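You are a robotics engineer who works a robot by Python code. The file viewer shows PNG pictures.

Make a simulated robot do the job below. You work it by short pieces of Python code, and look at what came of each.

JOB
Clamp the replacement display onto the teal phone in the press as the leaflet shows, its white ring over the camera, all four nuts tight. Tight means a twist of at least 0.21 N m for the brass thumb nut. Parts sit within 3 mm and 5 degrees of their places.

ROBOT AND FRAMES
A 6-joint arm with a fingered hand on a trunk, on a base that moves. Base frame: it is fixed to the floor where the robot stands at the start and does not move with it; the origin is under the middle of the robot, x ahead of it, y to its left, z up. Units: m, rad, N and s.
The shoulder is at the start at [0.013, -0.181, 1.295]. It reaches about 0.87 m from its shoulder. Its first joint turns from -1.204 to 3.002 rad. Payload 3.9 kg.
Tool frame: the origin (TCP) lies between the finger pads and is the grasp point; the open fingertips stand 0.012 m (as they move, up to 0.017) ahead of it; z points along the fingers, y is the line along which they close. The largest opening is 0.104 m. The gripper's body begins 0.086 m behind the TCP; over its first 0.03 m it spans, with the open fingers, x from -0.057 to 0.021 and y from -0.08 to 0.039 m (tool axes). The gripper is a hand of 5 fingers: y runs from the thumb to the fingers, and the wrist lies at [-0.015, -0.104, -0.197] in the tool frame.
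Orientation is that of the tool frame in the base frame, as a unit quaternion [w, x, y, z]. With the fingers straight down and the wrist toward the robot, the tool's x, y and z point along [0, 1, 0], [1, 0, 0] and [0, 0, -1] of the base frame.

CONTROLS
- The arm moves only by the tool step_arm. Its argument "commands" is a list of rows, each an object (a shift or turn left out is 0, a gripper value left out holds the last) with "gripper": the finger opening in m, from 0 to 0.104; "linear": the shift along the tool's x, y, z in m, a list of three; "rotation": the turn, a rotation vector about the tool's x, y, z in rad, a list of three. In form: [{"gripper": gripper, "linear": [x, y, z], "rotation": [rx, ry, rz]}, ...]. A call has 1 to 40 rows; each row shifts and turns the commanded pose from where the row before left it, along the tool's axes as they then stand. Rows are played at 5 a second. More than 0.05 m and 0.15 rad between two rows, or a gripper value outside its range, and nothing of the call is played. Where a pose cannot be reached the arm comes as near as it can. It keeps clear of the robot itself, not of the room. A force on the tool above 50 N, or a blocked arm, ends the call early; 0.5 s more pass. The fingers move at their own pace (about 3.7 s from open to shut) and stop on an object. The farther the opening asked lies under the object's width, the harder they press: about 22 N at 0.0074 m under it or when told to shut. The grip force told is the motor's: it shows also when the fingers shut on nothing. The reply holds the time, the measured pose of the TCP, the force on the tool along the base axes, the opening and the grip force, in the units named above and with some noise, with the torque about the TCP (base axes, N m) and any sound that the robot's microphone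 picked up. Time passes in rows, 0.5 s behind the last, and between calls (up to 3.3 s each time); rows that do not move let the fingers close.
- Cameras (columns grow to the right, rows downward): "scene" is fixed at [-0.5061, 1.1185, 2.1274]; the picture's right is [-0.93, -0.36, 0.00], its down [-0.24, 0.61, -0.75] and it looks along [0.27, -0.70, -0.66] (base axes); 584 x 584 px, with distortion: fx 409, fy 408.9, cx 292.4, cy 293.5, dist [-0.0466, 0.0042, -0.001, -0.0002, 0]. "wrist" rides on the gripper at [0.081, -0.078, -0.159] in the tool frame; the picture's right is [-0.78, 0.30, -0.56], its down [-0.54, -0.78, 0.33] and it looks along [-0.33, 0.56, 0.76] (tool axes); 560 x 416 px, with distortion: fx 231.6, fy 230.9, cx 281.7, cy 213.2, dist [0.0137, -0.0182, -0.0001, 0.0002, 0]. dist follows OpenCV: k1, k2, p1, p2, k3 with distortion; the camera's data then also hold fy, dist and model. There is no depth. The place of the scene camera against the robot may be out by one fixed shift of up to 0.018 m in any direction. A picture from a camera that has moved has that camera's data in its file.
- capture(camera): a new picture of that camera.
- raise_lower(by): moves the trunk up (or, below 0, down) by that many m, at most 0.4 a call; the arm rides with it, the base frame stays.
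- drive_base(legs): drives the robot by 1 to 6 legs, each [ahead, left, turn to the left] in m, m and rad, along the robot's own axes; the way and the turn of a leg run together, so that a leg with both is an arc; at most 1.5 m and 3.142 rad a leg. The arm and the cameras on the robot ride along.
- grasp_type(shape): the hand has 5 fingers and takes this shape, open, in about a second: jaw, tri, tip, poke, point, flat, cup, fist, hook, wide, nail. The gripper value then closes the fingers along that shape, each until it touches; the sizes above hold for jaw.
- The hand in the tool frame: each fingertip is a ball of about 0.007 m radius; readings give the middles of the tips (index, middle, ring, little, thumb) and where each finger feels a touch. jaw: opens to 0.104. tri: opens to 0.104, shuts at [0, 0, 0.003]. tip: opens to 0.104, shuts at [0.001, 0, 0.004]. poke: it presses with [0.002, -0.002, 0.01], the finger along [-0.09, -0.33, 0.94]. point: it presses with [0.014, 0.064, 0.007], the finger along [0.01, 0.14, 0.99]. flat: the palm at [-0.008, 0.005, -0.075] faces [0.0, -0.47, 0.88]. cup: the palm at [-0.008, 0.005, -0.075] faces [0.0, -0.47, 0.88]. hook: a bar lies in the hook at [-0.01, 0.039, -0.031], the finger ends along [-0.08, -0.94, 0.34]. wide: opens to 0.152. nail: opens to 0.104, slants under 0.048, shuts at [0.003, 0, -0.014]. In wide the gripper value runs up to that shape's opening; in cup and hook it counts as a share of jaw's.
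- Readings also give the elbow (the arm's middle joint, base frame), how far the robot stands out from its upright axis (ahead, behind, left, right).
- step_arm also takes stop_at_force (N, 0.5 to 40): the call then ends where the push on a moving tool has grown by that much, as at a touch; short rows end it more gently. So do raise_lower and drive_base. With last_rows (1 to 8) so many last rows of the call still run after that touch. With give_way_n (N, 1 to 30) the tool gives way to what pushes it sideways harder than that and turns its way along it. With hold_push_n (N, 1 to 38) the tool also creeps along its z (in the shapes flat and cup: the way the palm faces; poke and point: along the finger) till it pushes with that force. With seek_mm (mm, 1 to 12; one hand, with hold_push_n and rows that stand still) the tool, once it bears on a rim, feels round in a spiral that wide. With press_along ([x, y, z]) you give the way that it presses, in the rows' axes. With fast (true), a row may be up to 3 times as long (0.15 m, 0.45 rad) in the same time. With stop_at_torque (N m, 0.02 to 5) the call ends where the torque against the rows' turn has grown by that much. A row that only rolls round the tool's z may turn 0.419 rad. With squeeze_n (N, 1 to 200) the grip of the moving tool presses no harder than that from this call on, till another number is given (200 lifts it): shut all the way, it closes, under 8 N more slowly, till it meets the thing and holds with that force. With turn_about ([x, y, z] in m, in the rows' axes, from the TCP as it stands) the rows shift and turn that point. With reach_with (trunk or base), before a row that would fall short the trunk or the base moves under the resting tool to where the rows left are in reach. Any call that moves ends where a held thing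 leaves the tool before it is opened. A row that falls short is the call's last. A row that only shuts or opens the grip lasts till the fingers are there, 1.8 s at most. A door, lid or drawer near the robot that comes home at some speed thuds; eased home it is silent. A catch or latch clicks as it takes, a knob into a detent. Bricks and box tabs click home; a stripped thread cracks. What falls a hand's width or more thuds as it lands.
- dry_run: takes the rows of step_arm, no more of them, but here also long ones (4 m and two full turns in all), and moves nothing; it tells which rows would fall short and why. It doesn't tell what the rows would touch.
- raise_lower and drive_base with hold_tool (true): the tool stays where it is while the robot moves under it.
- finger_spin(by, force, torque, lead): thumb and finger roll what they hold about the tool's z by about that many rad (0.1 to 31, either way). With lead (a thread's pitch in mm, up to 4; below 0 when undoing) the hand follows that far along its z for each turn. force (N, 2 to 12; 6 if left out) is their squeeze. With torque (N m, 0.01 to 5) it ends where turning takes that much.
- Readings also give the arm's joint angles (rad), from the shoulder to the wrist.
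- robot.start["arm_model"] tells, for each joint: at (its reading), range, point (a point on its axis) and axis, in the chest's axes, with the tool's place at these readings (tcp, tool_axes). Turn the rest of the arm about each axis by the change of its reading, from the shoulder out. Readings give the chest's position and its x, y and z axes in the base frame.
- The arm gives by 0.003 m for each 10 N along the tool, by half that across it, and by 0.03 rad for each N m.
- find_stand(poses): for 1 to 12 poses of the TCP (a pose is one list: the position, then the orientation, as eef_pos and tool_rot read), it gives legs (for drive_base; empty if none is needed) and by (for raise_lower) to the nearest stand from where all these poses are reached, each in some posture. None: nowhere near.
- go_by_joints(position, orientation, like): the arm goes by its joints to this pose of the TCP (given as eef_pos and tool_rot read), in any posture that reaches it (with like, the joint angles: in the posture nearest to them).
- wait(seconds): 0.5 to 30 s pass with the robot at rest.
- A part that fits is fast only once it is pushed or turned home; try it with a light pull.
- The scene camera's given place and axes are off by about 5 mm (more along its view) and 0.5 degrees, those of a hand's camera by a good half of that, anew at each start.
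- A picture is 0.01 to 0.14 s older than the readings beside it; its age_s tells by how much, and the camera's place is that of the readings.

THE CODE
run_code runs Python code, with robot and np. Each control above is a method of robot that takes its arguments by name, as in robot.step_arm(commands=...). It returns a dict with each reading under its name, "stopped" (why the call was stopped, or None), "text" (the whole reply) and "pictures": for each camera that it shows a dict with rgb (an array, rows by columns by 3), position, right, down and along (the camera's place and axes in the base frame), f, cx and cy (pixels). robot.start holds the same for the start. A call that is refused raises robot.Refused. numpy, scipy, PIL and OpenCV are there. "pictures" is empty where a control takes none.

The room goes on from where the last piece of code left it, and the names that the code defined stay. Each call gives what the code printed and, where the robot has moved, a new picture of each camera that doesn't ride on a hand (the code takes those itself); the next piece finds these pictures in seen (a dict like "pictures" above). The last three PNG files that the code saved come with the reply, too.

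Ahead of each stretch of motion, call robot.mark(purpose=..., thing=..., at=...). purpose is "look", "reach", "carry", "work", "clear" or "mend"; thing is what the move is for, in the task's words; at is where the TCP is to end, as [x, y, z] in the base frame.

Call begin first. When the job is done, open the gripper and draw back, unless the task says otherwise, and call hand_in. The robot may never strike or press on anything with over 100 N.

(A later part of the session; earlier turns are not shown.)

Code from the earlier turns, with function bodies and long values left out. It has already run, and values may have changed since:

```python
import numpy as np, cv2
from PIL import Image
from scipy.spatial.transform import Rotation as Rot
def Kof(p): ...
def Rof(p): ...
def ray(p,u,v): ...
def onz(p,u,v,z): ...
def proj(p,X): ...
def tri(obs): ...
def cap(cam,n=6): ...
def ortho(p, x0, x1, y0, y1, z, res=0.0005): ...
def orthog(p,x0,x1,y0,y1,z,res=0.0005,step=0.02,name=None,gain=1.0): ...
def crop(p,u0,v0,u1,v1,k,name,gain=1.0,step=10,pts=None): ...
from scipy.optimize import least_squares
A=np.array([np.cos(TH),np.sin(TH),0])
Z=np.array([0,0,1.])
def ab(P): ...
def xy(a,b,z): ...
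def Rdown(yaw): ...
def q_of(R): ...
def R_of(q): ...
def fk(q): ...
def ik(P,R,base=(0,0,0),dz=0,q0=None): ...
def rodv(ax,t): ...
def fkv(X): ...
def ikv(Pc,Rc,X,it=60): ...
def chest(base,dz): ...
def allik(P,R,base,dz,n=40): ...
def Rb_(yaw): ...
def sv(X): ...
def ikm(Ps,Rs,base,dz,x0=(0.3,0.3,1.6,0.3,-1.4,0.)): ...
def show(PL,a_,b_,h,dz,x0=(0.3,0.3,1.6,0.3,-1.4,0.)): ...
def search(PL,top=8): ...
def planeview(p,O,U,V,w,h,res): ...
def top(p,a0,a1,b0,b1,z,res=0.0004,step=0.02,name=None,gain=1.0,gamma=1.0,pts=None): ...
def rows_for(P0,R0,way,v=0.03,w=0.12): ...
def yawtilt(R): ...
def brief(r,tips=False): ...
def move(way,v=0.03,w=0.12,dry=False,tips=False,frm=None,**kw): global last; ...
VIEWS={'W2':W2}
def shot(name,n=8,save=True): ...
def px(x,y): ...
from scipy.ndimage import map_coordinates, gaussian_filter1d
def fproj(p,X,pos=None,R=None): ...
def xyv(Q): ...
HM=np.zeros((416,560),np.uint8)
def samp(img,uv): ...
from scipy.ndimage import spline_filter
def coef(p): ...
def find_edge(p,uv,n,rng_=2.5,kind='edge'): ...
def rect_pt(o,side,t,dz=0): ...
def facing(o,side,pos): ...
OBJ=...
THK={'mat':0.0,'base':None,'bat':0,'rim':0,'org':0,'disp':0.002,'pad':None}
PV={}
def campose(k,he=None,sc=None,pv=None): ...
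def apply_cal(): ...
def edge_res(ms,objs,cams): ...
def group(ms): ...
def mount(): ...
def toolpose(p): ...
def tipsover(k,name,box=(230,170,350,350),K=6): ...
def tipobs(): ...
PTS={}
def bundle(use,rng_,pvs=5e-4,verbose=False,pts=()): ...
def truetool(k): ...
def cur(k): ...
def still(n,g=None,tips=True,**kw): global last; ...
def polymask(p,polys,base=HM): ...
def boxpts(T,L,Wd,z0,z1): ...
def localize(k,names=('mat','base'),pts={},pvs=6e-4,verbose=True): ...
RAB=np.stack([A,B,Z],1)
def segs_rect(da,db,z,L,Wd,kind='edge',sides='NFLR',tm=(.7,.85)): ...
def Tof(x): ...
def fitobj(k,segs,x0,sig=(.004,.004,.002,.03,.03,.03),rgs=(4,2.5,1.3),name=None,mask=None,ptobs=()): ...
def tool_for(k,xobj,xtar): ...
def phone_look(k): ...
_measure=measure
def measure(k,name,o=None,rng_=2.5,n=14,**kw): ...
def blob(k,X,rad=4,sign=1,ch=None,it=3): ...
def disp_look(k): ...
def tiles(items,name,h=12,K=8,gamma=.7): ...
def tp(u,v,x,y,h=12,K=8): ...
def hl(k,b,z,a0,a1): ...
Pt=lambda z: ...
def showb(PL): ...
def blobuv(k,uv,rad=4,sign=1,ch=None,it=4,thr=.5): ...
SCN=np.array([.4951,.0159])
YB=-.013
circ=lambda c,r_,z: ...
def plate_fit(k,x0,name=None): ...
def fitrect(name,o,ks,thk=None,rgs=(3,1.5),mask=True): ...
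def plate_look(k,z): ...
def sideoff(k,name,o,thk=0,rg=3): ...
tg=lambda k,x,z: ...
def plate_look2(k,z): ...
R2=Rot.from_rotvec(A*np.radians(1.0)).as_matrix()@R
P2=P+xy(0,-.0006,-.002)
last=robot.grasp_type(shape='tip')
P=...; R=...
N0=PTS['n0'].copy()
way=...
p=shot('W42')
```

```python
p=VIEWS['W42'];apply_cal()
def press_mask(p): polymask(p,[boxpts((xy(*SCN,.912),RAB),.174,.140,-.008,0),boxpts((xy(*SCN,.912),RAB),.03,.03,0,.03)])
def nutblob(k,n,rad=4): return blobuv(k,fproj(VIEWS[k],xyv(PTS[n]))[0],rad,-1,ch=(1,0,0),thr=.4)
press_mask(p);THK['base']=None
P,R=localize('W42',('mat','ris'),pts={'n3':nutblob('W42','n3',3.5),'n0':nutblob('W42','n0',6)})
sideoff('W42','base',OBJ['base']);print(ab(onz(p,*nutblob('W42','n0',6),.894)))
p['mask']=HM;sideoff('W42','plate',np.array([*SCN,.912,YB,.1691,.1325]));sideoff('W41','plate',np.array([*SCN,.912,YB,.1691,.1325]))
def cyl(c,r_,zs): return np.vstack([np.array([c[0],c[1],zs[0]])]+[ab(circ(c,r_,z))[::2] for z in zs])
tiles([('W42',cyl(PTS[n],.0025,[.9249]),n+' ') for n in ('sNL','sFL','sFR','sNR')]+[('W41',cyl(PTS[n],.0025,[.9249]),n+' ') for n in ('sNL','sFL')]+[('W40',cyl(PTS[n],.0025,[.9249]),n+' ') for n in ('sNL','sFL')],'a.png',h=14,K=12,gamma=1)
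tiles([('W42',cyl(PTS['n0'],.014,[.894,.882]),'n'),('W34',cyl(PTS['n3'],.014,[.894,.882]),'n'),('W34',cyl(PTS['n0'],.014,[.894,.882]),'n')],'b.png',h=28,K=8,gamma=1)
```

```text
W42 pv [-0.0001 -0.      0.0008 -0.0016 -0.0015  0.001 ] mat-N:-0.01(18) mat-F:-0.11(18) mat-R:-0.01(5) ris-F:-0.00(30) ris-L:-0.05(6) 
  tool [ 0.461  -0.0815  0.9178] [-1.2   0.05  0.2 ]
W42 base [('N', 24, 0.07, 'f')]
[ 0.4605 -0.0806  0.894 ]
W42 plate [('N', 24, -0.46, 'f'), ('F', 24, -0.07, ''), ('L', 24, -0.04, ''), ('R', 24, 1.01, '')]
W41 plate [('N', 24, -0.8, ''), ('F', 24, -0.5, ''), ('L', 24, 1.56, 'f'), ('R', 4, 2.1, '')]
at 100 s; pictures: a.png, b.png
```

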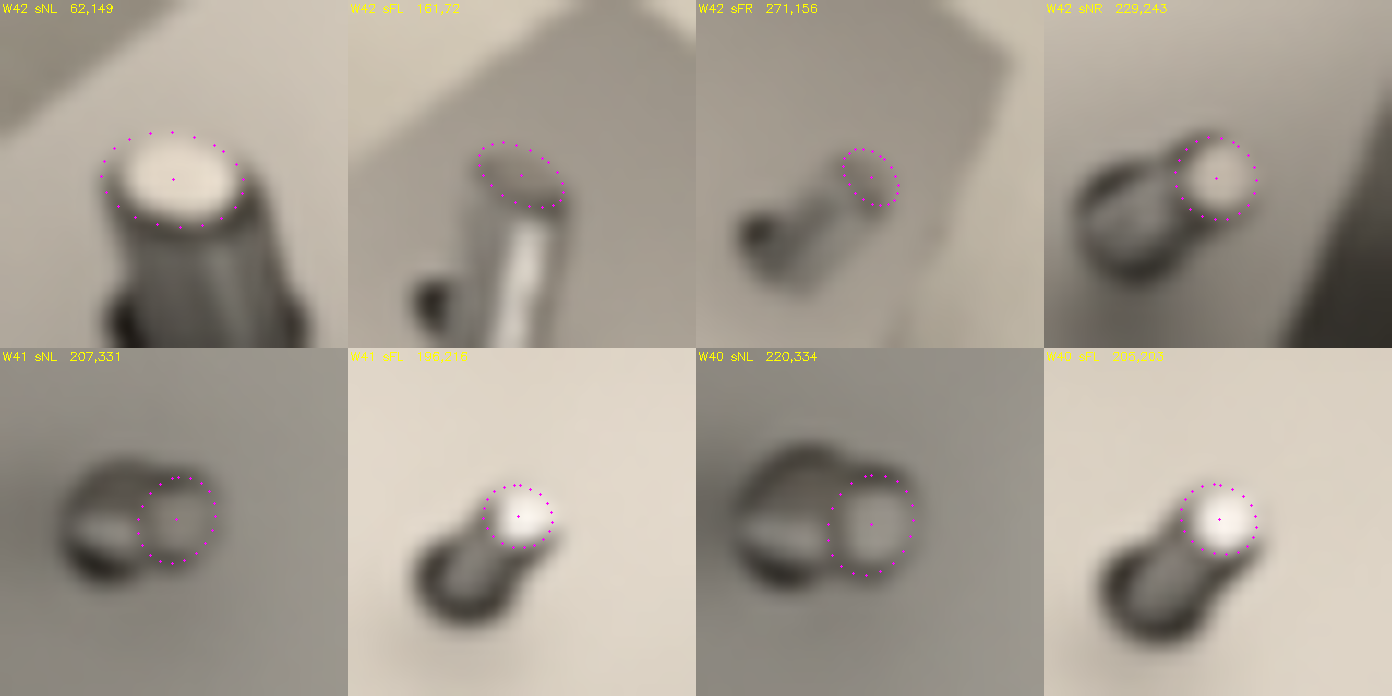

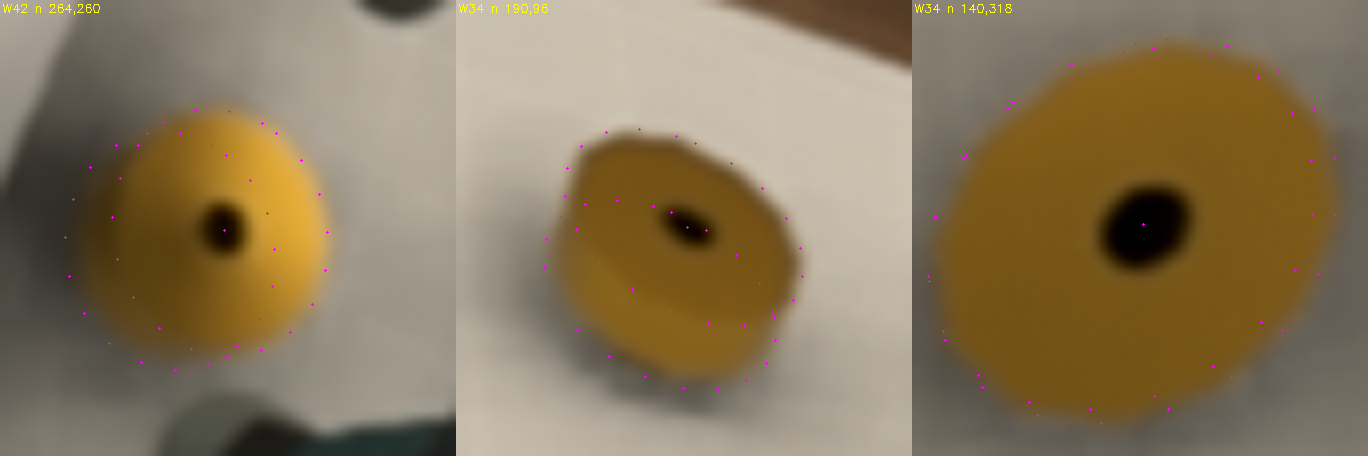

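```python
Rn=Rb_(-1);Pg=xy(.4606,-.0808,.8940)-Rn[:,0]*.0006
move([(Pg+Z*.012,Rn,.04),(Pg,Rn)],v=.007,frm=cur('W42'),stop_at_force=5,tips=True)
p=shot('W43',save=False);apply_cal();press_mask(p)
P,R=localize('W43',('mat','ris'),pts={'n3':nutblob('W43','n3',3.5),'n0':nutblob('W43','n0',7)})
e=Pg-P;print(ab(e));Pq=Pg if np.abs(e).max()>.0006 else P
move([(Pq,R,.035),(Pq,R,.031),(Pq,R,.031),(Pq,R,.027),(Pq,R,.021),(Pq,R,.021)],frm=(P,R),squeeze_n=7,tips=True)
p=shot('W44',save=False);apply_cal();press_mask(p)
P,R=localize('W44',('mat','ris'),pts={'n3':nutblob('W44','n3',3.5)})
print(ab(onz(p,*nutblob('W44','n0',7),.894)))
crop(p,220,200,330,310,8,'a.png',gain=1.2,pts=xyv(cyl(PTS['n0'],.014,[.894,.884])))
```

```text
t 101.6 ab [ 0.4607 -0.0838  0.8943] yaw/tilt [-0.72  0.    0.  ] F(ab) [ 0.1 -0.8  0.1] T [-0.01  0.03  0.01] g 0.0387 0.1 stop: None
  q [-0.099, 0.328, 0.0, 2.103, -0.049, -1.45, 0.642] [-0.398, 0.06]
  tips [[-0.0004, 0.0265, 0.0044], [-0.0082, -0.0038, -0.0472], [-0.0239, -0.0072, -0.055], [-0.0372, -0.0081, -0.0607], [0.0006, -0.028, 0.0035]]
   joints allow a turn about the tool's z of : [1.222, -2.269]
W43 pv [-0.0002  0.0004  0.     -0.0008 -0.0007  0.0008] mat-N:-0.00(16) mat-F:-0.10(20) mat-R:0.01(5) ris-F:0.05(16) 
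  tool [ 0.4603 -0.0833  0.894 ] [-0.76 -0.07  0.13]
[ 0.0003  0.0019 -0.    ]
t 103.6 ab [ 0.4609 -0.0815  0.8943] yaw/tilt [-0.72  0.1   0.06] F(ab) [ 0.1 -0.6  0.3] T [-0.01  0.03  0.  ] g 0.0261 6.8 stop: None
  q [-0.094, 0.312, 0.0, 2.1, -0.061, -1.452, 0.634] [-0.398, 0.06]
  tips [[0.0015, 0.0187, 0.0035], [-0.0089, -0.004, -0.0559], [-0.0251, -0.0069, -0.0633], [-0.0358, -0.0073, -0.0688], [-0.0005, -0.0183, 0.0024]]
   mean force : [0.18, -0.05, -0.02]
   touch : [[0.0005, 0.0148, 0.0043], None, None, None, [-0.0019, -0.0124, 0.0024]]
   joints allow a turn about the tool's z of : [1.222, -2.269]
W44 pv [-0.0007 -0.0003  0.0009 -0.0014 -0.0002  0.0006] mat-N:-0.01(16) mat-F:-0.17(20) mat-R:-0.01(5) ris-F:0.02(18) 
  tool [ 0.4604 -0.0809  0.8937] [-0.71  0.03  0.2 ]
[ 0.4621 -0.0811  0.894 ]
at 104 s; pictures: scene, a.png
```

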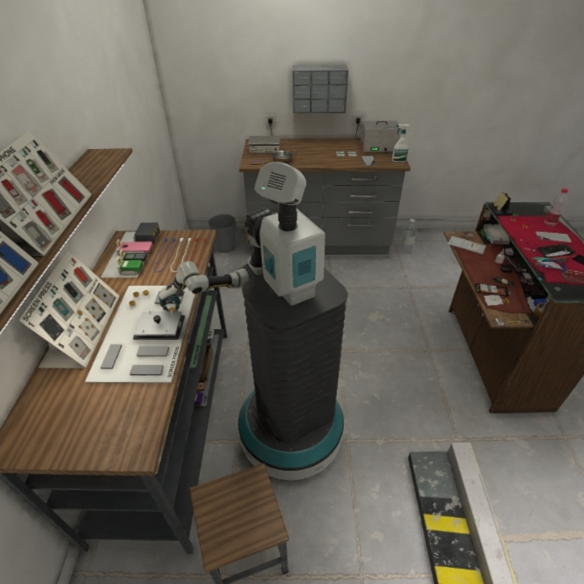

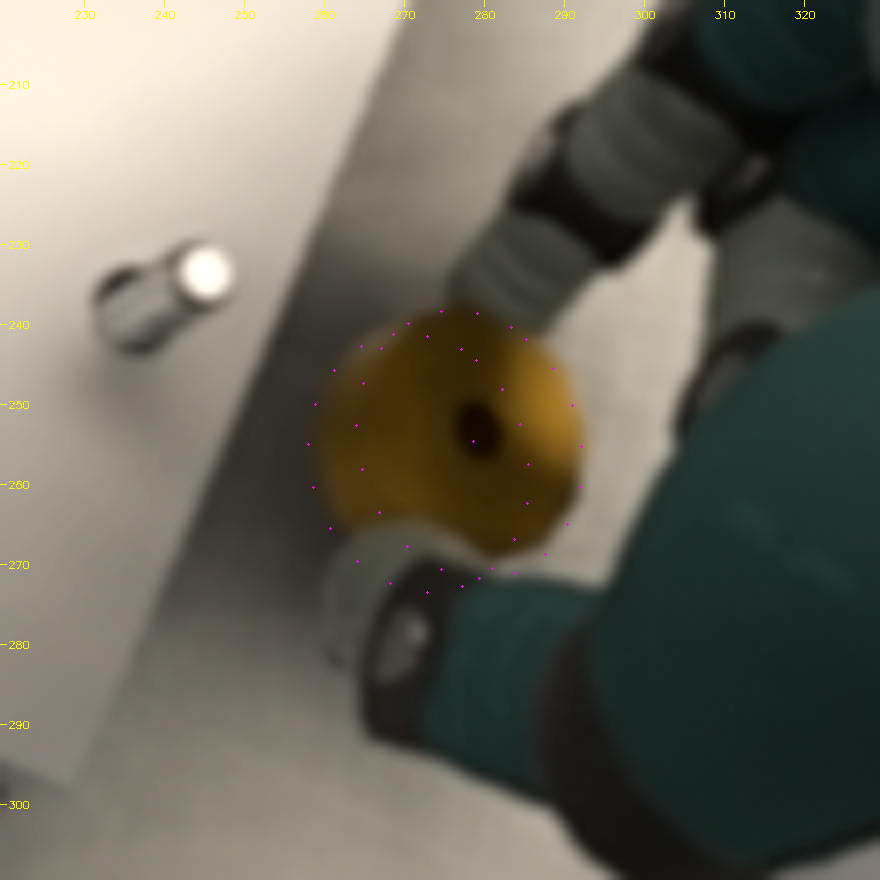

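```python
def nutfit(k,c0,name=None,r_=.0138,h=.010,free_h=False,sz=.0007,fingers=True):
    p=VIEWS[k];img=p['rgb'].astype(float);ch=(img[...,0]-img[...,2])/(img[...,0]+img[...,2]+25);cf=spline_filter(ch,3)
    x0=np.r_[c0,0,0,h];x=x0.copy();hole=blobuv(k,fproj(p,xyv(c0))[0],7,-1,ch=(1,0,0),thr=.5,it=6);x[:3]=ab(onz(p,*hole,c0[2]))
    aa=np.linspace(0,2*np.pi,72,endpoint=False);D=np.stack([np.cos(aa),np.sin(aa)],1)
    def outline(x):
        P,R=Tof(np.r_[x[:5],0]);Q=np.vstack([np.c_[r_*D,np.full(72,z)] for z in (0,-x[5])]);return fproj(p,P+Q@R.T)
    Pt,Rt=truetool(k);tp_=fproj(p,Pt+Rt@np.array(p['r']['fingertips'][4]))[0]
    for it in range(2):
        U=outline(x);ms=[]
        for d in D[::2]:
            u=U[np.argmax(U@d)]
            if fingers and (np.linalg.norm(u-tp_)<13 or np.linalg.norm(u-tp_-[12,6])<12): continue
            ss=np.arange(-3,3.01,.05);pr=map_coordinates(cf,[u[1]+ss*d[1],u[0]+ss*d[0]],order=3,prefilter=False)
            pl=samp(coef(p),u+ss[:,None]*d);pr=pl[:,0]-pl[:,2];g=-gaussian_filter1d(pr,8,order=1);i=np.argmax(g)
            if 5<i<len(ss)-5: ms.append(np.r_[d,(u+ss[i]*d)@d])
        ms=np.array(ms)
        def f(x):
            e=(outline(x)@ms[:,:2].T).max(0)-ms[:,2];e=e-np.median(e)*.8
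            return np.r_[e/.4/1.5,(fproj(p,xyv(x[:3]))[0]-hole)/.15,(x-x0)/np.array([.01,.01,sz,.1,.1,.005 if free_h else 1e-5])]
        r=least_squares(f,x,x_scale=1e-3,loss='soft_l1');x=r.x
    P,R=Tof(np.r_[x[:5],0]);print('nut top',x[:3],'tilt',np.degrees(x[3:5]).round(1),'h',round(x[5],4),'bottom',ab(P-R[:,2]*x[5]),'in tool',Rt.T@(P-Pt))
    if name:
        u,v=hole.round().astype(int);Q=np.vstack([np.c_[r_*D[::3],np.full(24,z)] for z in (0,-x[5])]);crop(p,u-40,v-40,u+40,v+40,10,name,gain=1.3,pts=P+Q@R.T)
    return x
for k in ('W42','W43'): nutfit(k,[.4606,-.0808,.894],free_h=False)
xn=nutfit('W44',[.462,-.081,.894])
S_=PTS['sNR'];robot.mark(purpose='carry',thing='brass thumb nut',at=xy(S_[0],S_[1],.935).tolist())
P,R=cur('W44');Rs_=Rb_(5);Pn=xy(S_[0],S_[1],.941)-Rs_[:,1]*.0015
move([(P+Z*.016,R,None,.008),(P+Z*.045,R,None,.015),(P+Z*.051+xy(-.003,.01,0),R),(Pn+Z*.004,Rs_,None,.015),(Pn,Rs_)],frm=(P,R),tips=True)
OBJ['plate']=np.array([SCN[0]-.0003,SCN[1]+.0005,.912,YB,.1694,.132])
def nut_look(k,name='a.png',pts=()):
    p=shot(k);apply_cal();press_mask(p)
    P,R=localize(k,('mat','ris'),pts={n:nutblob(k,n,3.5) for n in pts})
    return nutfit(k,ab(P+R@np.array([0,.0012,0])),name)
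xn=nut_look('W45',pts=('n3',))
```

```text
nut top [ 0.4606 -0.0806  0.8939] tilt [-4.2 -4.9] h 0.01 bottom [ 0.4615 -0.0814  0.884 ] in tool [ 0.0008 -0.0004  0.0239]
nut top [ 0.461  -0.0809  0.894 ] tilt [5.4 3.4] h 0.01 bottom [ 0.4604 -0.08    0.884 ] in tool [0.0024 0.0007 0.0001]
nut top [ 0.462 -0.081  0.894] tilt [-1.1 -0.9] h 0.01 bottom [ 0.4622 -0.0811  0.884 ] in tool [-0.      0.0017 -0.0003]
t 105.9 ab [ 0.4478 -0.0389  0.9423] yaw/tilt [ 4.9   0.07 -0.09] F(ab) [ 0.5 -0.7 -0.3] T [-0.03  0.02  0.01] g 0.0256 6.9 stop: None
  q [0.024, 0.148, 0.0, 2.203, -0.131, -1.63, 0.421] [-0.398, 0.06]
  tips [[-0.0005, 0.0192, 0.0043], [-0.0094, -0.0033, -0.0576], [-0.0249, -0.0051, -0.065], [-0.0367, -0.006, -0.07], [-0.0005, -0.0183, 0.0024]]
   touch : [[0.0003, 0.0148, 0.0047], None, None, None, [-0.001, -0.0121, 0.0035]]
   joints allow a turn about the tool's z of : [1.222, -2.094]
W45 pv [-0.0022 -0.0037 -0.0014  0.005  -0.0012 -0.013 ] mat-N:-0.07(8) mat-F:-0.62(7) mat-R:0.11(6) ris-F:-0.06(30) 
  tool [ 0.4476 -0.0344  0.9434] [ 5.62  0.07 -0.31]
nut top [ 0.449  -0.0341  0.9433] tilt [-5.5 -2.7] h 0.01 bottom [ 0.4494 -0.0351  0.9333] in tool [0.0001 0.0014 0.0001]
at 106 s; pictures: scene, W45.png, a.png
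```

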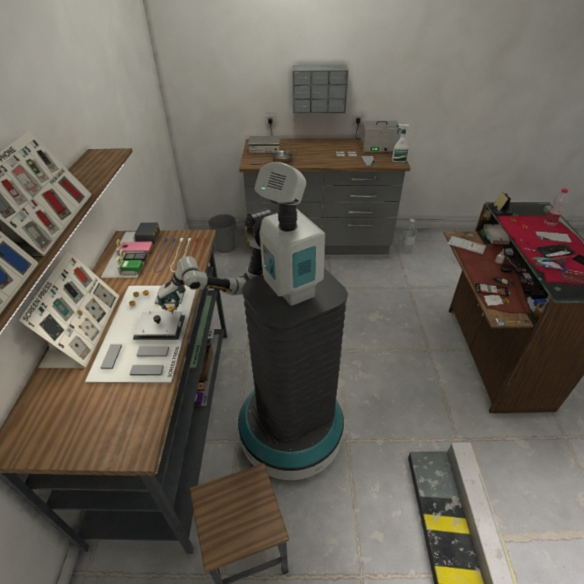

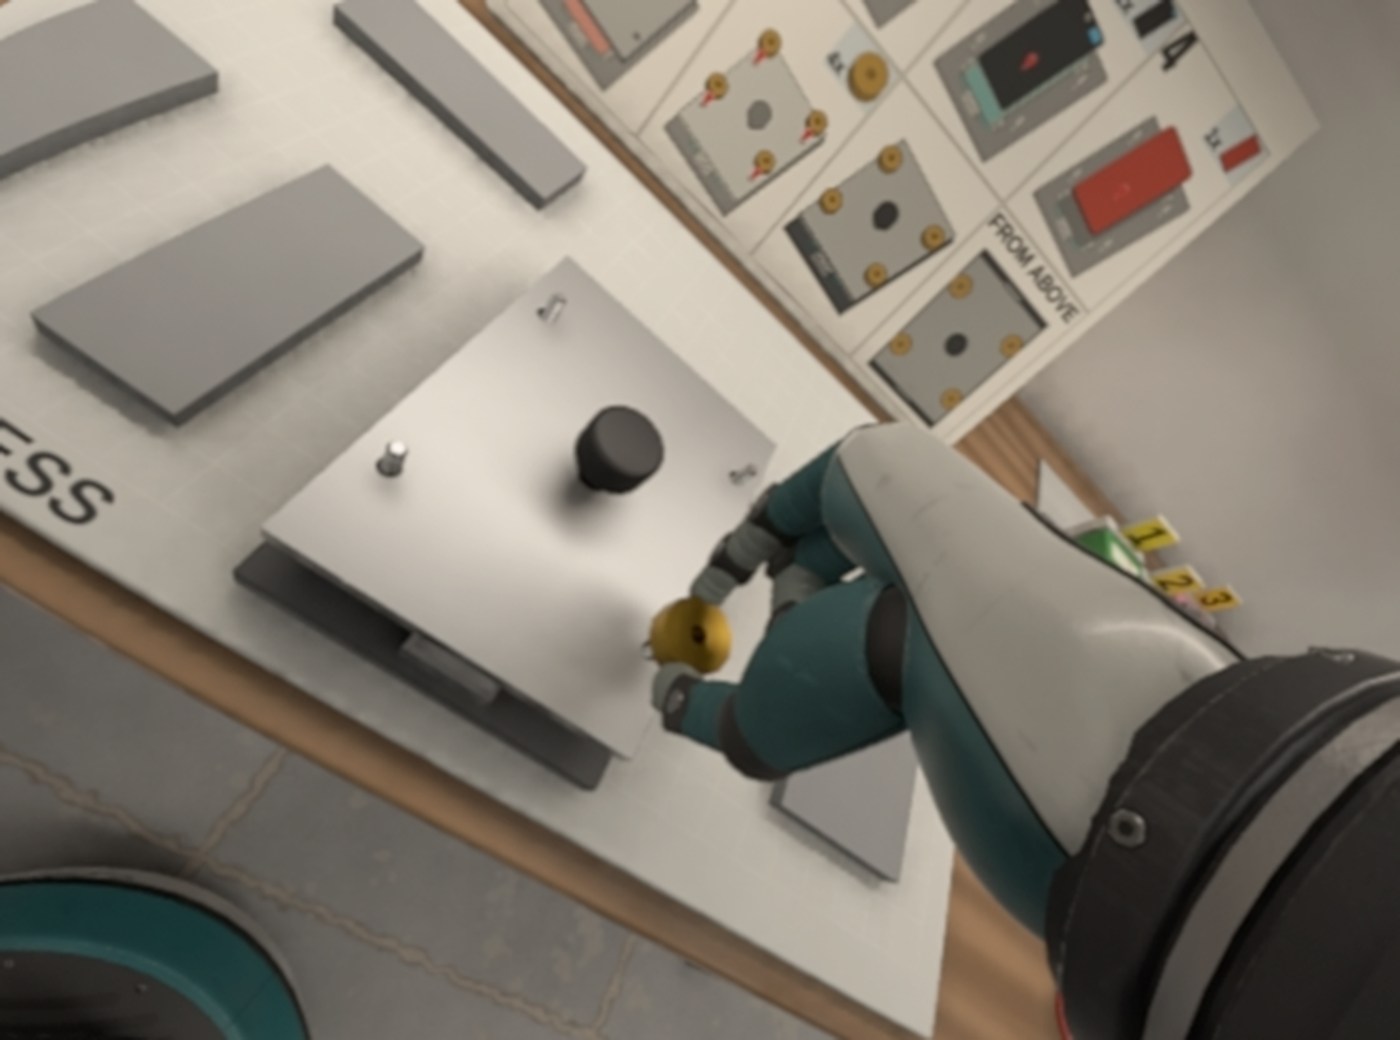

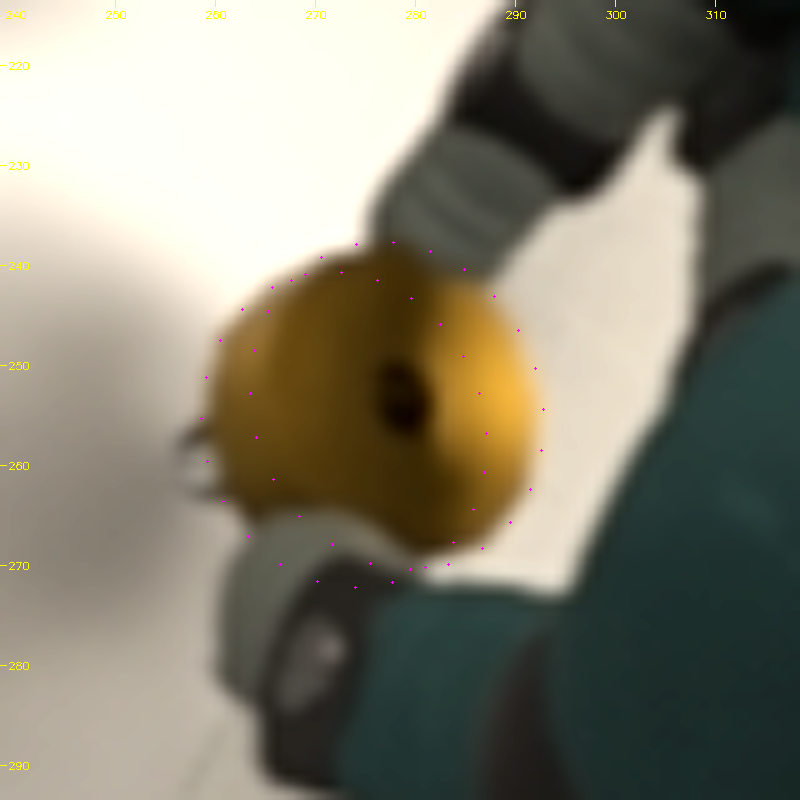

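```python
def localize2(k,pts={},verbose=True):
    PV.pop(k,None);apply_cal();p=VIEWS[k];pvs=7e-4
    for rg in (2.5,1.3):
        press_mask(p);ms=[m for n in ('mat','ris') for m in measure(k,n,rng_=rg,n=30)]+_measure(k,'base',rng_=rg,n=20,thk=0,sides='N' if facing(OBJ['base'],'N',p['position'])<0.004 else '')
        p['mask']=HM;ms+=_measure(k,'plate',rng_=rg,n=30,thk=0)
        G=group(ms)
        def f(x):
            cams={k:campose(k,pv=x)};rs=edge_res(G,OBJ,cams);rb=lambda r_,c: np.sign(r_)*np.sqrt(np.log1p((r_/c)**2))*c
            return np.concatenate([rb(r_,.3)/0.15/np.sqrt(max(len(r_),4)/2) for r_ in rs]+[rb(fproj(p,xyv(PTS[n]),*cams[k])[0]-uv,.6)/.2 for n,uv in pts.items()]+[x/np.array([pvs]*3+[2*pvs]*3)])
        r=least_squares(f,PV.get(k,np.zeros(6)),x_scale=1e-3);PV[k]=r.x;apply_cal()
    P,R=truetool(k)
    if verbose: print(k,'pv',r.x,' '.join('%s-%s:%.2f'%(g[1],g[2],np.median(r_)) for g,r_ in zip(G,edge_res(G,OBJ,{k:campose(k,pv=r.x)}))),{n:(fproj(p,xyv(PTS[n]))[0]-uv).round(1) for n,uv in pts.items()},'\n  tool',ab(P),yawtilt(R).round(2))
    return P,R
for k in ('W41','W42','W44'): localize2(k)
P,R=localize2('W45')
xn=nutfit('W45',ab(P+R@np.array([0,.0012,0])))
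tiles([('W45',cyl(PTS[n],.003,[.9249,.912]),n+' ') for n in ('sNL','sFL','sFR','sNR')],'a.png',h=14,K=12,gamma=1)
```

```text
W41 pv [-0.0002 -0.0007  0.0004 -0.0012 -0.0007  0.0001] mat-N:-0.13 mat-F:0.03 mat-R:-0.21 ris-N:0.05 ris-F:-0.18 ris-L:0.09 ris-R:-0.24 base-N:-0.01 plate-N:0.46 plate-F:0.12 plate-L:0.11 plate-R:0.60 {} 
  tool [0.493  0.019  0.9672] [-34.73   0.92  -0.28]
W42 pv [-0.0003 -0.0002  0.0007 -0.0022 -0.0011  0.001 ] mat-N:0.05 mat-F:-0.08 mat-R:-0.01 ris-F:0.00 ris-L:0.02 plate-N:-0.02 plate-F:-0.05 plate-L:-0.35 plate-R:0.40 {} 
  tool [ 0.461  -0.0814  0.9179] [-1.23  0.04  0.18]
W44 pv [-0.0008 -0.0006  0.0006 -0.0019 -0.0005  0.0003] mat-N:0.04 mat-F:-0.15 mat-R:0.01 ris-F:-0.07 plate-N:-0.06 plate-F:0.03 plate-L:-0.38 plate-R:0.42 {} 
  tool [ 0.4604 -0.0806  0.8939] [-0.71 -0.01  0.2 ]
W45 pv [-0.0005 -0.001   0.0003 -0.003  -0.     -0.0003] mat-N:0.06 mat-F:-0.20 mat-R:0.08 ris-F:0.05 ris-L:-0.00 plate-N:0.01 plate-F:-0.00 plate-L:-0.06 plate-R:-0.27 {} 
  tool [ 0.4459 -0.0384  0.9416] [ 4.79 -0.02 -0.1 ]
nut top [ 0.4472 -0.0381  0.9417] tilt [-4.5 -2.9] h 0.01 bottom [ 0.4477 -0.0389  0.9317] in tool [ 0.0002  0.0013 -0.    ]
at 106 s; pictures: a.png
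```

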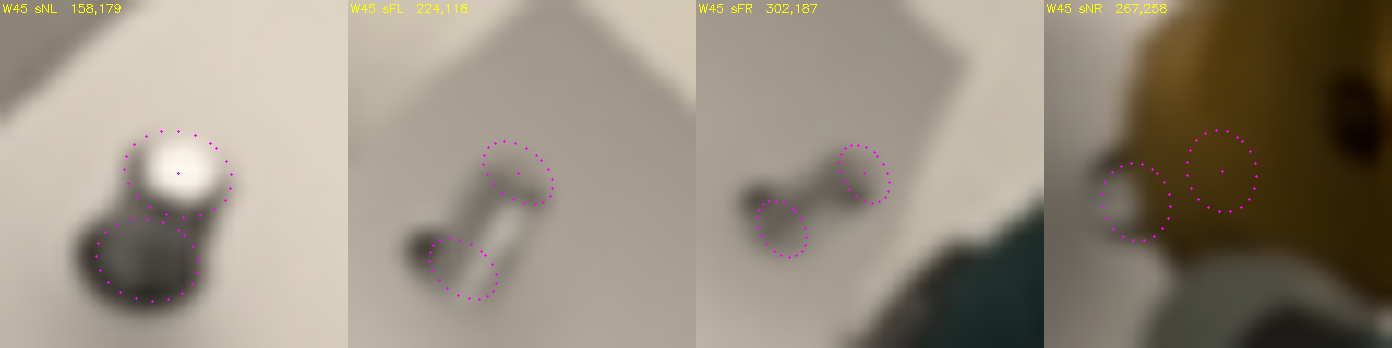

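```python
P,R=cur('W45');d=xy(S_[0]+.0002-xn[0],S_[1]-.0001-xn[1],0)
move([(P+d-Z*.003,R,None,.003),(P+d-Z*.012,R)],v=.001,frm=(P,R),stop_at_force=3,tips=True)
def nut_look(k,name='a.png',save=False,dz=0):
    p=shot(k,save=save);P,R=localize2(k)
    return nutfit(k,ab(P+R@np.array([0,.0012,dz])),name)
xn=nut_look('W46')
```

```text
t 108.8 ab [ 0.4459 -0.0382  0.9313] yaw/tilt [ 4.74  0.23 -0.12] F(ab) [ 0.1 -1.9  1.8] T [ 0.03 -0.01  0.01] g 0.0249 7.0 stop: stopped in row 11: the force on the tool changed by as much as was asked; the commanded pose now lies on the row's line, as far along as the tool got
  q [0.009, 0.134, 0.0, 2.18, -0.143, -1.59, 0.419] [-0.398, 0.06]
  tips [[-0.0005, 0.0192, 0.0043], [-0.0094, -0.0033, -0.0576], [-0.0249, -0.0051, -0.065], [-0.0367, -0.006, -0.07], [0.0004, -0.0186, 0.0027]]
   touch : [[0.0009, 0.0135, 0.0048], None, None, None, [-0.0006, -0.0133, 0.0028]]
   joints allow a turn about the tool's z of : [0.524, -2.094]
   stopped in row 11 : the force on the tool changed by as much as was asked; the commanded pose now lies on the row's line, as far along as the tool got
W46 pv [-0.0009 -0.0007  0.0005 -0.0019  0.0002  0.0002] mat-N:0.10 mat-F:-0.10 mat-R:-0.01 ris-F:0.05 ris-L:0.06 plate-N:-0.07 plate-F:-0.00 plate-L:-0.14 plate-R:-0.05 {} 
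  tool [ 0.4452 -0.0369  0.9309] [ 4.77 -0.02 -0.03]
nut top [ 0.4464 -0.0372  0.9309] tilt [-2.6 -1.1] h 0.01 bottom [ 0.4466 -0.0376  0.9209] in tool [-0.0004  0.0011  0.    ]
at 109 s; pictures: scene, a.png
```

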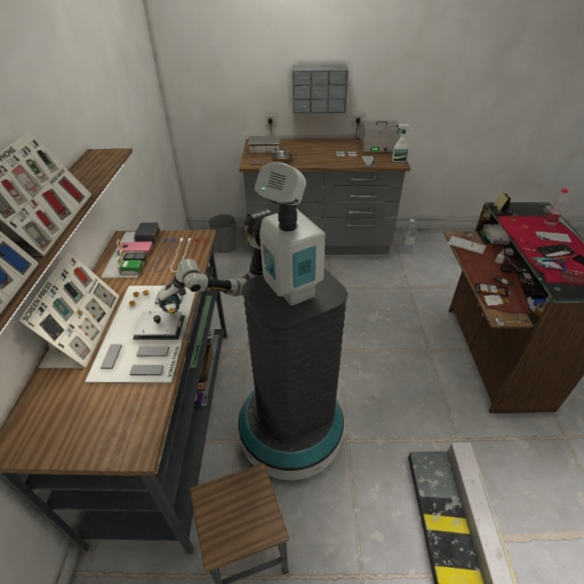

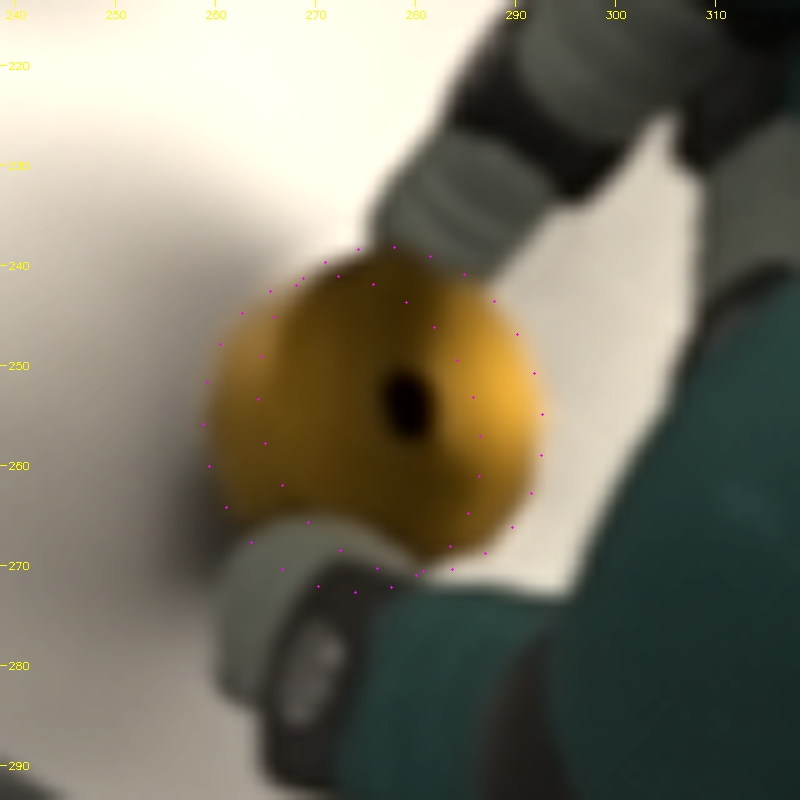

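```python
robot.mark(purpose='work',thing='brass thumb nut',at=xy(S_[0],S_[1],.922).tolist())
last=robot.finger_spin(by=9.4,force=6,torque=0.1,lead=1.0);print(last['text'])
xn=nut_look('W47')
def nut_z(k,n,z0):
    p=VIEWS[k];c=PTS[n];hole=blobuv(k,fproj(p,xy(c[0],c[1],z0))[0],7,-1,ch=(1,0,0),thr=.5,it=6)
    zs=np.arange(.912,.94,.0001);d=np.linalg.norm(fproj(p,xyv(np.c_[zs*0+c[0],zs*0+c[1],zs]))-hole,axis=1);print('nut top z',zs[d.argmin()].round(4),'miss px',d.min().round(2));return zs[d.argmin()]
nut_z('W46','sNR',.931);nut_z('W47','sNR',.929)
```

```text
time_s: 137.1
eef_pos: [0.4279, 0.1279, 0.9295]
tool_rot: [0.001, 0.528, 0.849, 0.0]
wrist_force: [-0.2, 0.2, 0.0]
ft_torque: [0.02, -0.01, 0.02]
gripper_width: 0.0318
gripper_force: 0.1
shape: tip
fingertips: [[0.0056, 0.0217, 0.0035], [-0.009, -0.0039, -0.051], [-0.0246, -0.0063, -0.0593], [-0.0351, -0.0066, -0.0651], [-0.0051, -0.0212, 0.0032]]
joint angles: [0.007, 0.133, 0.0, 2.176, -0.145, -1.587, 0.419]
elbow: [0.143, -0.1069, 0.9664]
trunk travel left (down, up): [-0.398, 0.06]
robot x, y, heading: [-0.0579, 0.0055, 0.886]
stands out: [0.455, 0.325, 0.284, 0.364]
chest position: [-0.073, -0.019, 1.2948]
chest axes: [[0.6329, 0.7742, -0.0106], [-0.7742, 0.6329, 0.0023], [0.0085, 0.0068, 0.9999]]
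fingers rolled: 9.39
strokes: 14
W47 pv [-0.0002 -0.0005  0.0005 -0.0019 -0.0009  0.0008] mat-N:0.10 mat-F:-0.15 mat-R:0.00 ris-F:0.05 ris-L:0.05 plate-N:-0.10 plate-F:-0.00 plate-L:-0.21 plate-R:0.39 {} 
  tool [ 0.4452 -0.0365  0.9296] [ 4.81 -0.07 -0.03]
nut top [ 0.4467 -0.0376  0.9296] tilt [2.9 3.4] h 0.01 bottom [ 0.4461 -0.0371  0.9196] in tool [-0.0011  0.0013 -0.    ]
nut top z 0.9307 miss px 0.28
nut top z 0.9306 miss px 0.05
at 137 s; pictures: scene, a.png
```

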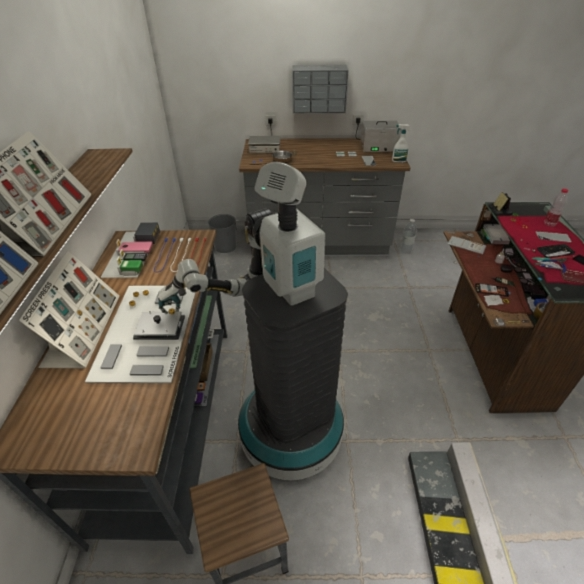

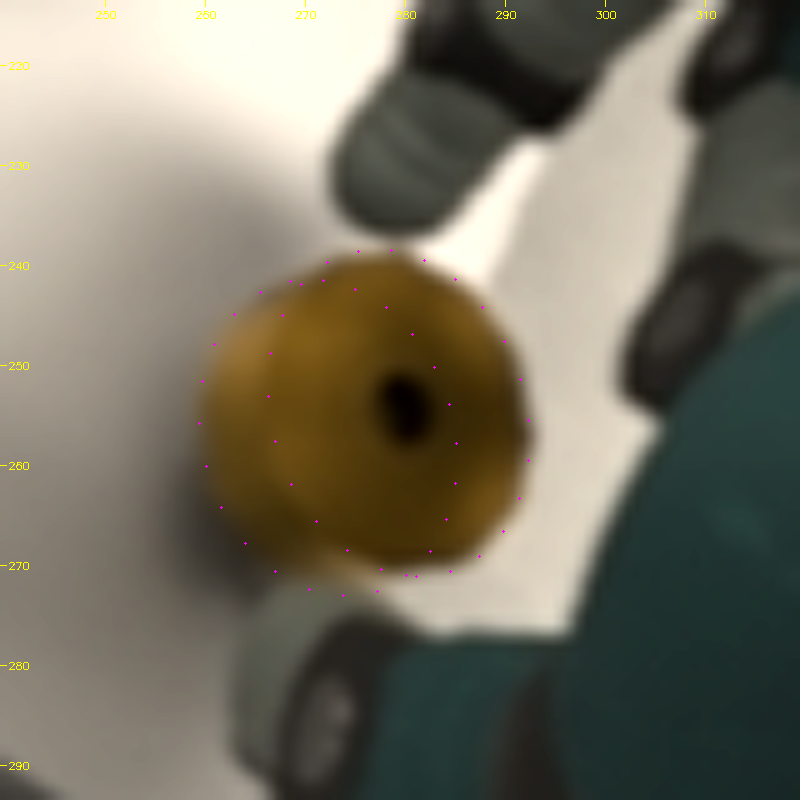

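```python
last=robot.finger_spin(by=12.6,force=6,torque=0.1,lead=1.0);brief(last,True)
xn=nut_look('W48');nut_z('W48','sNR',.928)
```

```text
t 222.8 ab [ 0.4444 -0.0399  0.9275] yaw/tilt [24.81  0.   -0.16] F(ab) [ 0.2  0.5 -0.5] T [0.   0.01 0.01] g 0.0441 0.1 stop: the twist at the wrist rose to the torque asked for
  q [-0.059, 0.36, 0.0, 2.227, 0.22, -1.497, 0.279] [-0.398, 0.06]
  tips [[-0.0004, 0.0282, 0.0041], [-0.0086, -0.0036, -0.0479], [-0.0246, -0.0072, -0.0554], [-0.0366, -0.0075, -0.0622], [-0.0004, -0.0293, 0.0028]]
   fingers rolled : 12.427
   strokes : 19
W48 pv [ 0.0001  0.0004 -0.0002 -0.0001  0.0002  0.001 ] mat-N:-0.05 mat-F:-0.01 mat-R:-0.01 ris-F:0.60 ris-L:-0.00 plate-N:-0.00 plate-F:-0.27 plate-L:0.10 plate-R:-0.42 {} 
  tool [ 0.4442 -0.0382  0.928 ] [24.8  -0.07 -0.15]
nut top [ 0.4455 -0.0372  0.928 ] tilt [3.2 7.1] h 0.01 bottom [ 0.4443 -0.0367  0.9181] in tool [0.0003 0.0016 0.    ]
nut top z 0.9273 miss px 0.15
at 223 s; pictures: scene, a.png
```

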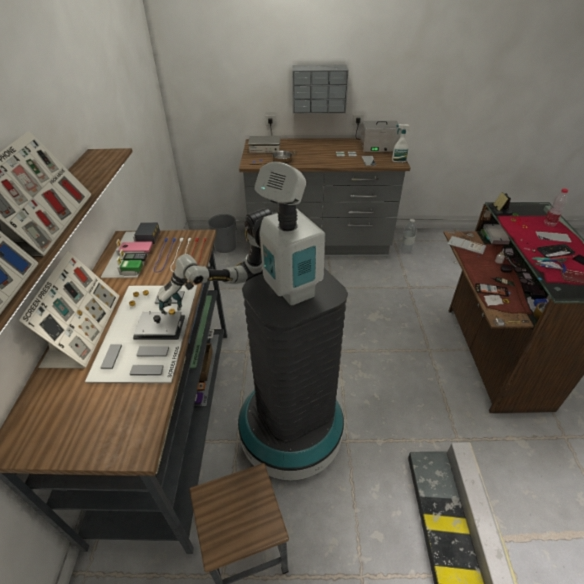

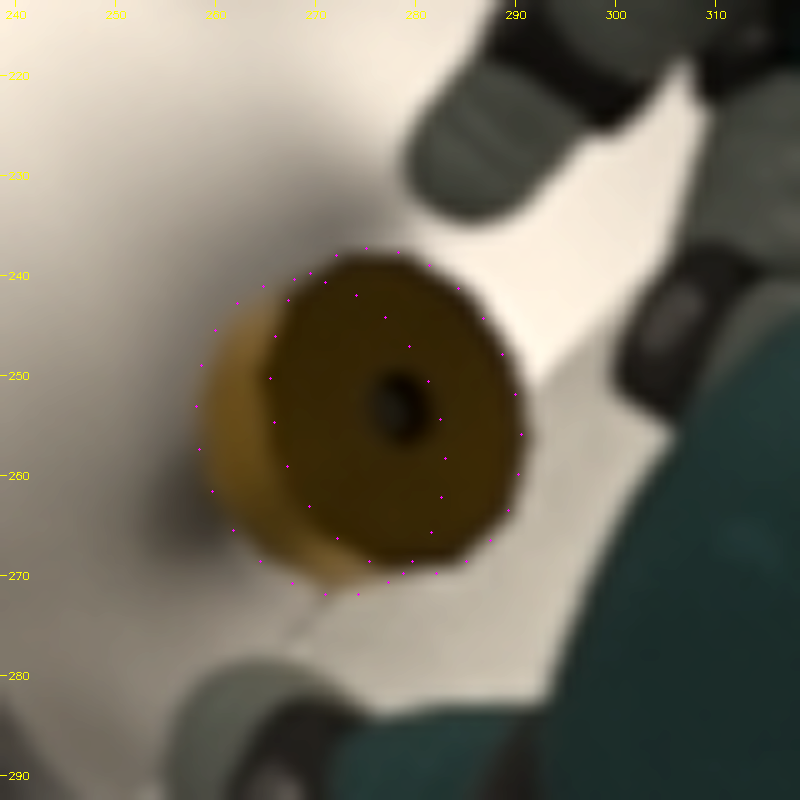

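```python
print(last['text'])
for k in ('W45','W47','W48'):
    p=VIEWS[k];PV.pop(k);apply_cal();press_mask(p);localize(k,('mat','ris'));p['mask']=HM;sideoff(k,'plate',OBJ['plate']);press_mask(p);sideoff(k,'base',OBJ['base'])
    localize2(k,verbose=False)
p=VIEWS['W48'];Image.fromarray((255*(p['rgb']/255.)**0.8).astype(np.uint8)).resize((1400,1040),Image.LANCZOS).save('a.png')
crop(VIEWS['W22'],270,60,440,200,7,'b.png',gain=1.4)
```

```text
time_s: 222.8
eef_pos: [0.4281, 0.1258, 0.9275]
tool_rot: [0.001, 0.372, 0.928, -0.001]
wrist_force: [0.0, 0.5, -0.5]
ft_torque: [0.0, 0.01, 0.01]
gripper_width: 0.0441
gripper_force: 0.1
shape: tip
fingertips: [[-0.0004, 0.0282, 0.0041], [-0.0086, -0.0036, -0.0479], [-0.0246, -0.0072, -0.0554], [-0.0366, -0.0075, -0.0622], [-0.0004, -0.0293, 0.0028]]
joint angles: [-0.059, 0.36, 0.0, 2.227, 0.22, -1.497, 0.279]
elbow: [0.1877, -0.1705, 0.9844]
trunk travel left (down, up): [-0.398, 0.06]
robot x, y, heading: [-0.0578, 0.0055, 0.886]
stands out: [0.456, 0.325, 0.284, 0.366]
chest position: [-0.0723, -0.0197, 1.2948]
chest axes: [[0.6328, 0.7742, -0.0105], [-0.7742, 0.6329, 0.003], [0.009, 0.0062, 0.9999]]
fingers rolled: 12.427
strokes: 19
stopped: the twist at the wrist rose to the torque asked for
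W45 pv [-0.0001 -0.0007  0.0003 -0.0026 -0.001  -0.0004] mat-N:0.04(20) mat-F:-0.20(19) mat-R:0.04(6) ris-F:0.03(30) ris-L:-0.03(30) 
  tool [ 0.4459 -0.0387  0.9417] [ 4.83 -0.04 -0.06]
W45 plate [('N', 24, 0.0, 'f'), ('F', 24, 0.0, ''), ('L', 24, -0.2, ''), ('R', 8, -1.36, '')]
W45 base [('N', 24, -0.98, 'f')]
W47 pv [-0.0002 -0.0006  0.0006 -0.0021 -0.0009  0.0006] mat-N:-0.01(20) mat-F:-0.10(18) mat-R:0.01(5) ris-F:0.04(30) ris-L:-0.00(30) 
  tool [ 0.4453 -0.0365  0.9295] [ 4.81 -0.08 -0.04]
W47 plate [('N', 24, 0.14, 'f'), ('F', 24, 0.0, ''), ('L', 23, -0.13, ''), ('R', 6, 0.63, '')]
W47 base [('N', 24, -1.03, 'f')]
W48 pv [ 0.0004  0.0005 -0.0002  0.0002 -0.0003  0.0012] mat-N:-0.09(15) mat-F:-0.04(17) mat-R:-0.05(5) ris-F:0.54(30) ris-L:0.04(30) 
  tool [ 0.4442 -0.0383  0.9281] [24.82 -0.08 -0.12]
W48 plate [('N', 24, 0.08, 'f'), ('F', 17, 0.72, ''), ('L', 24, 0.13, ''), ('R', 9, -0.77, '')]
W48 base []
at 223 s; pictures: a.png, b.png
```

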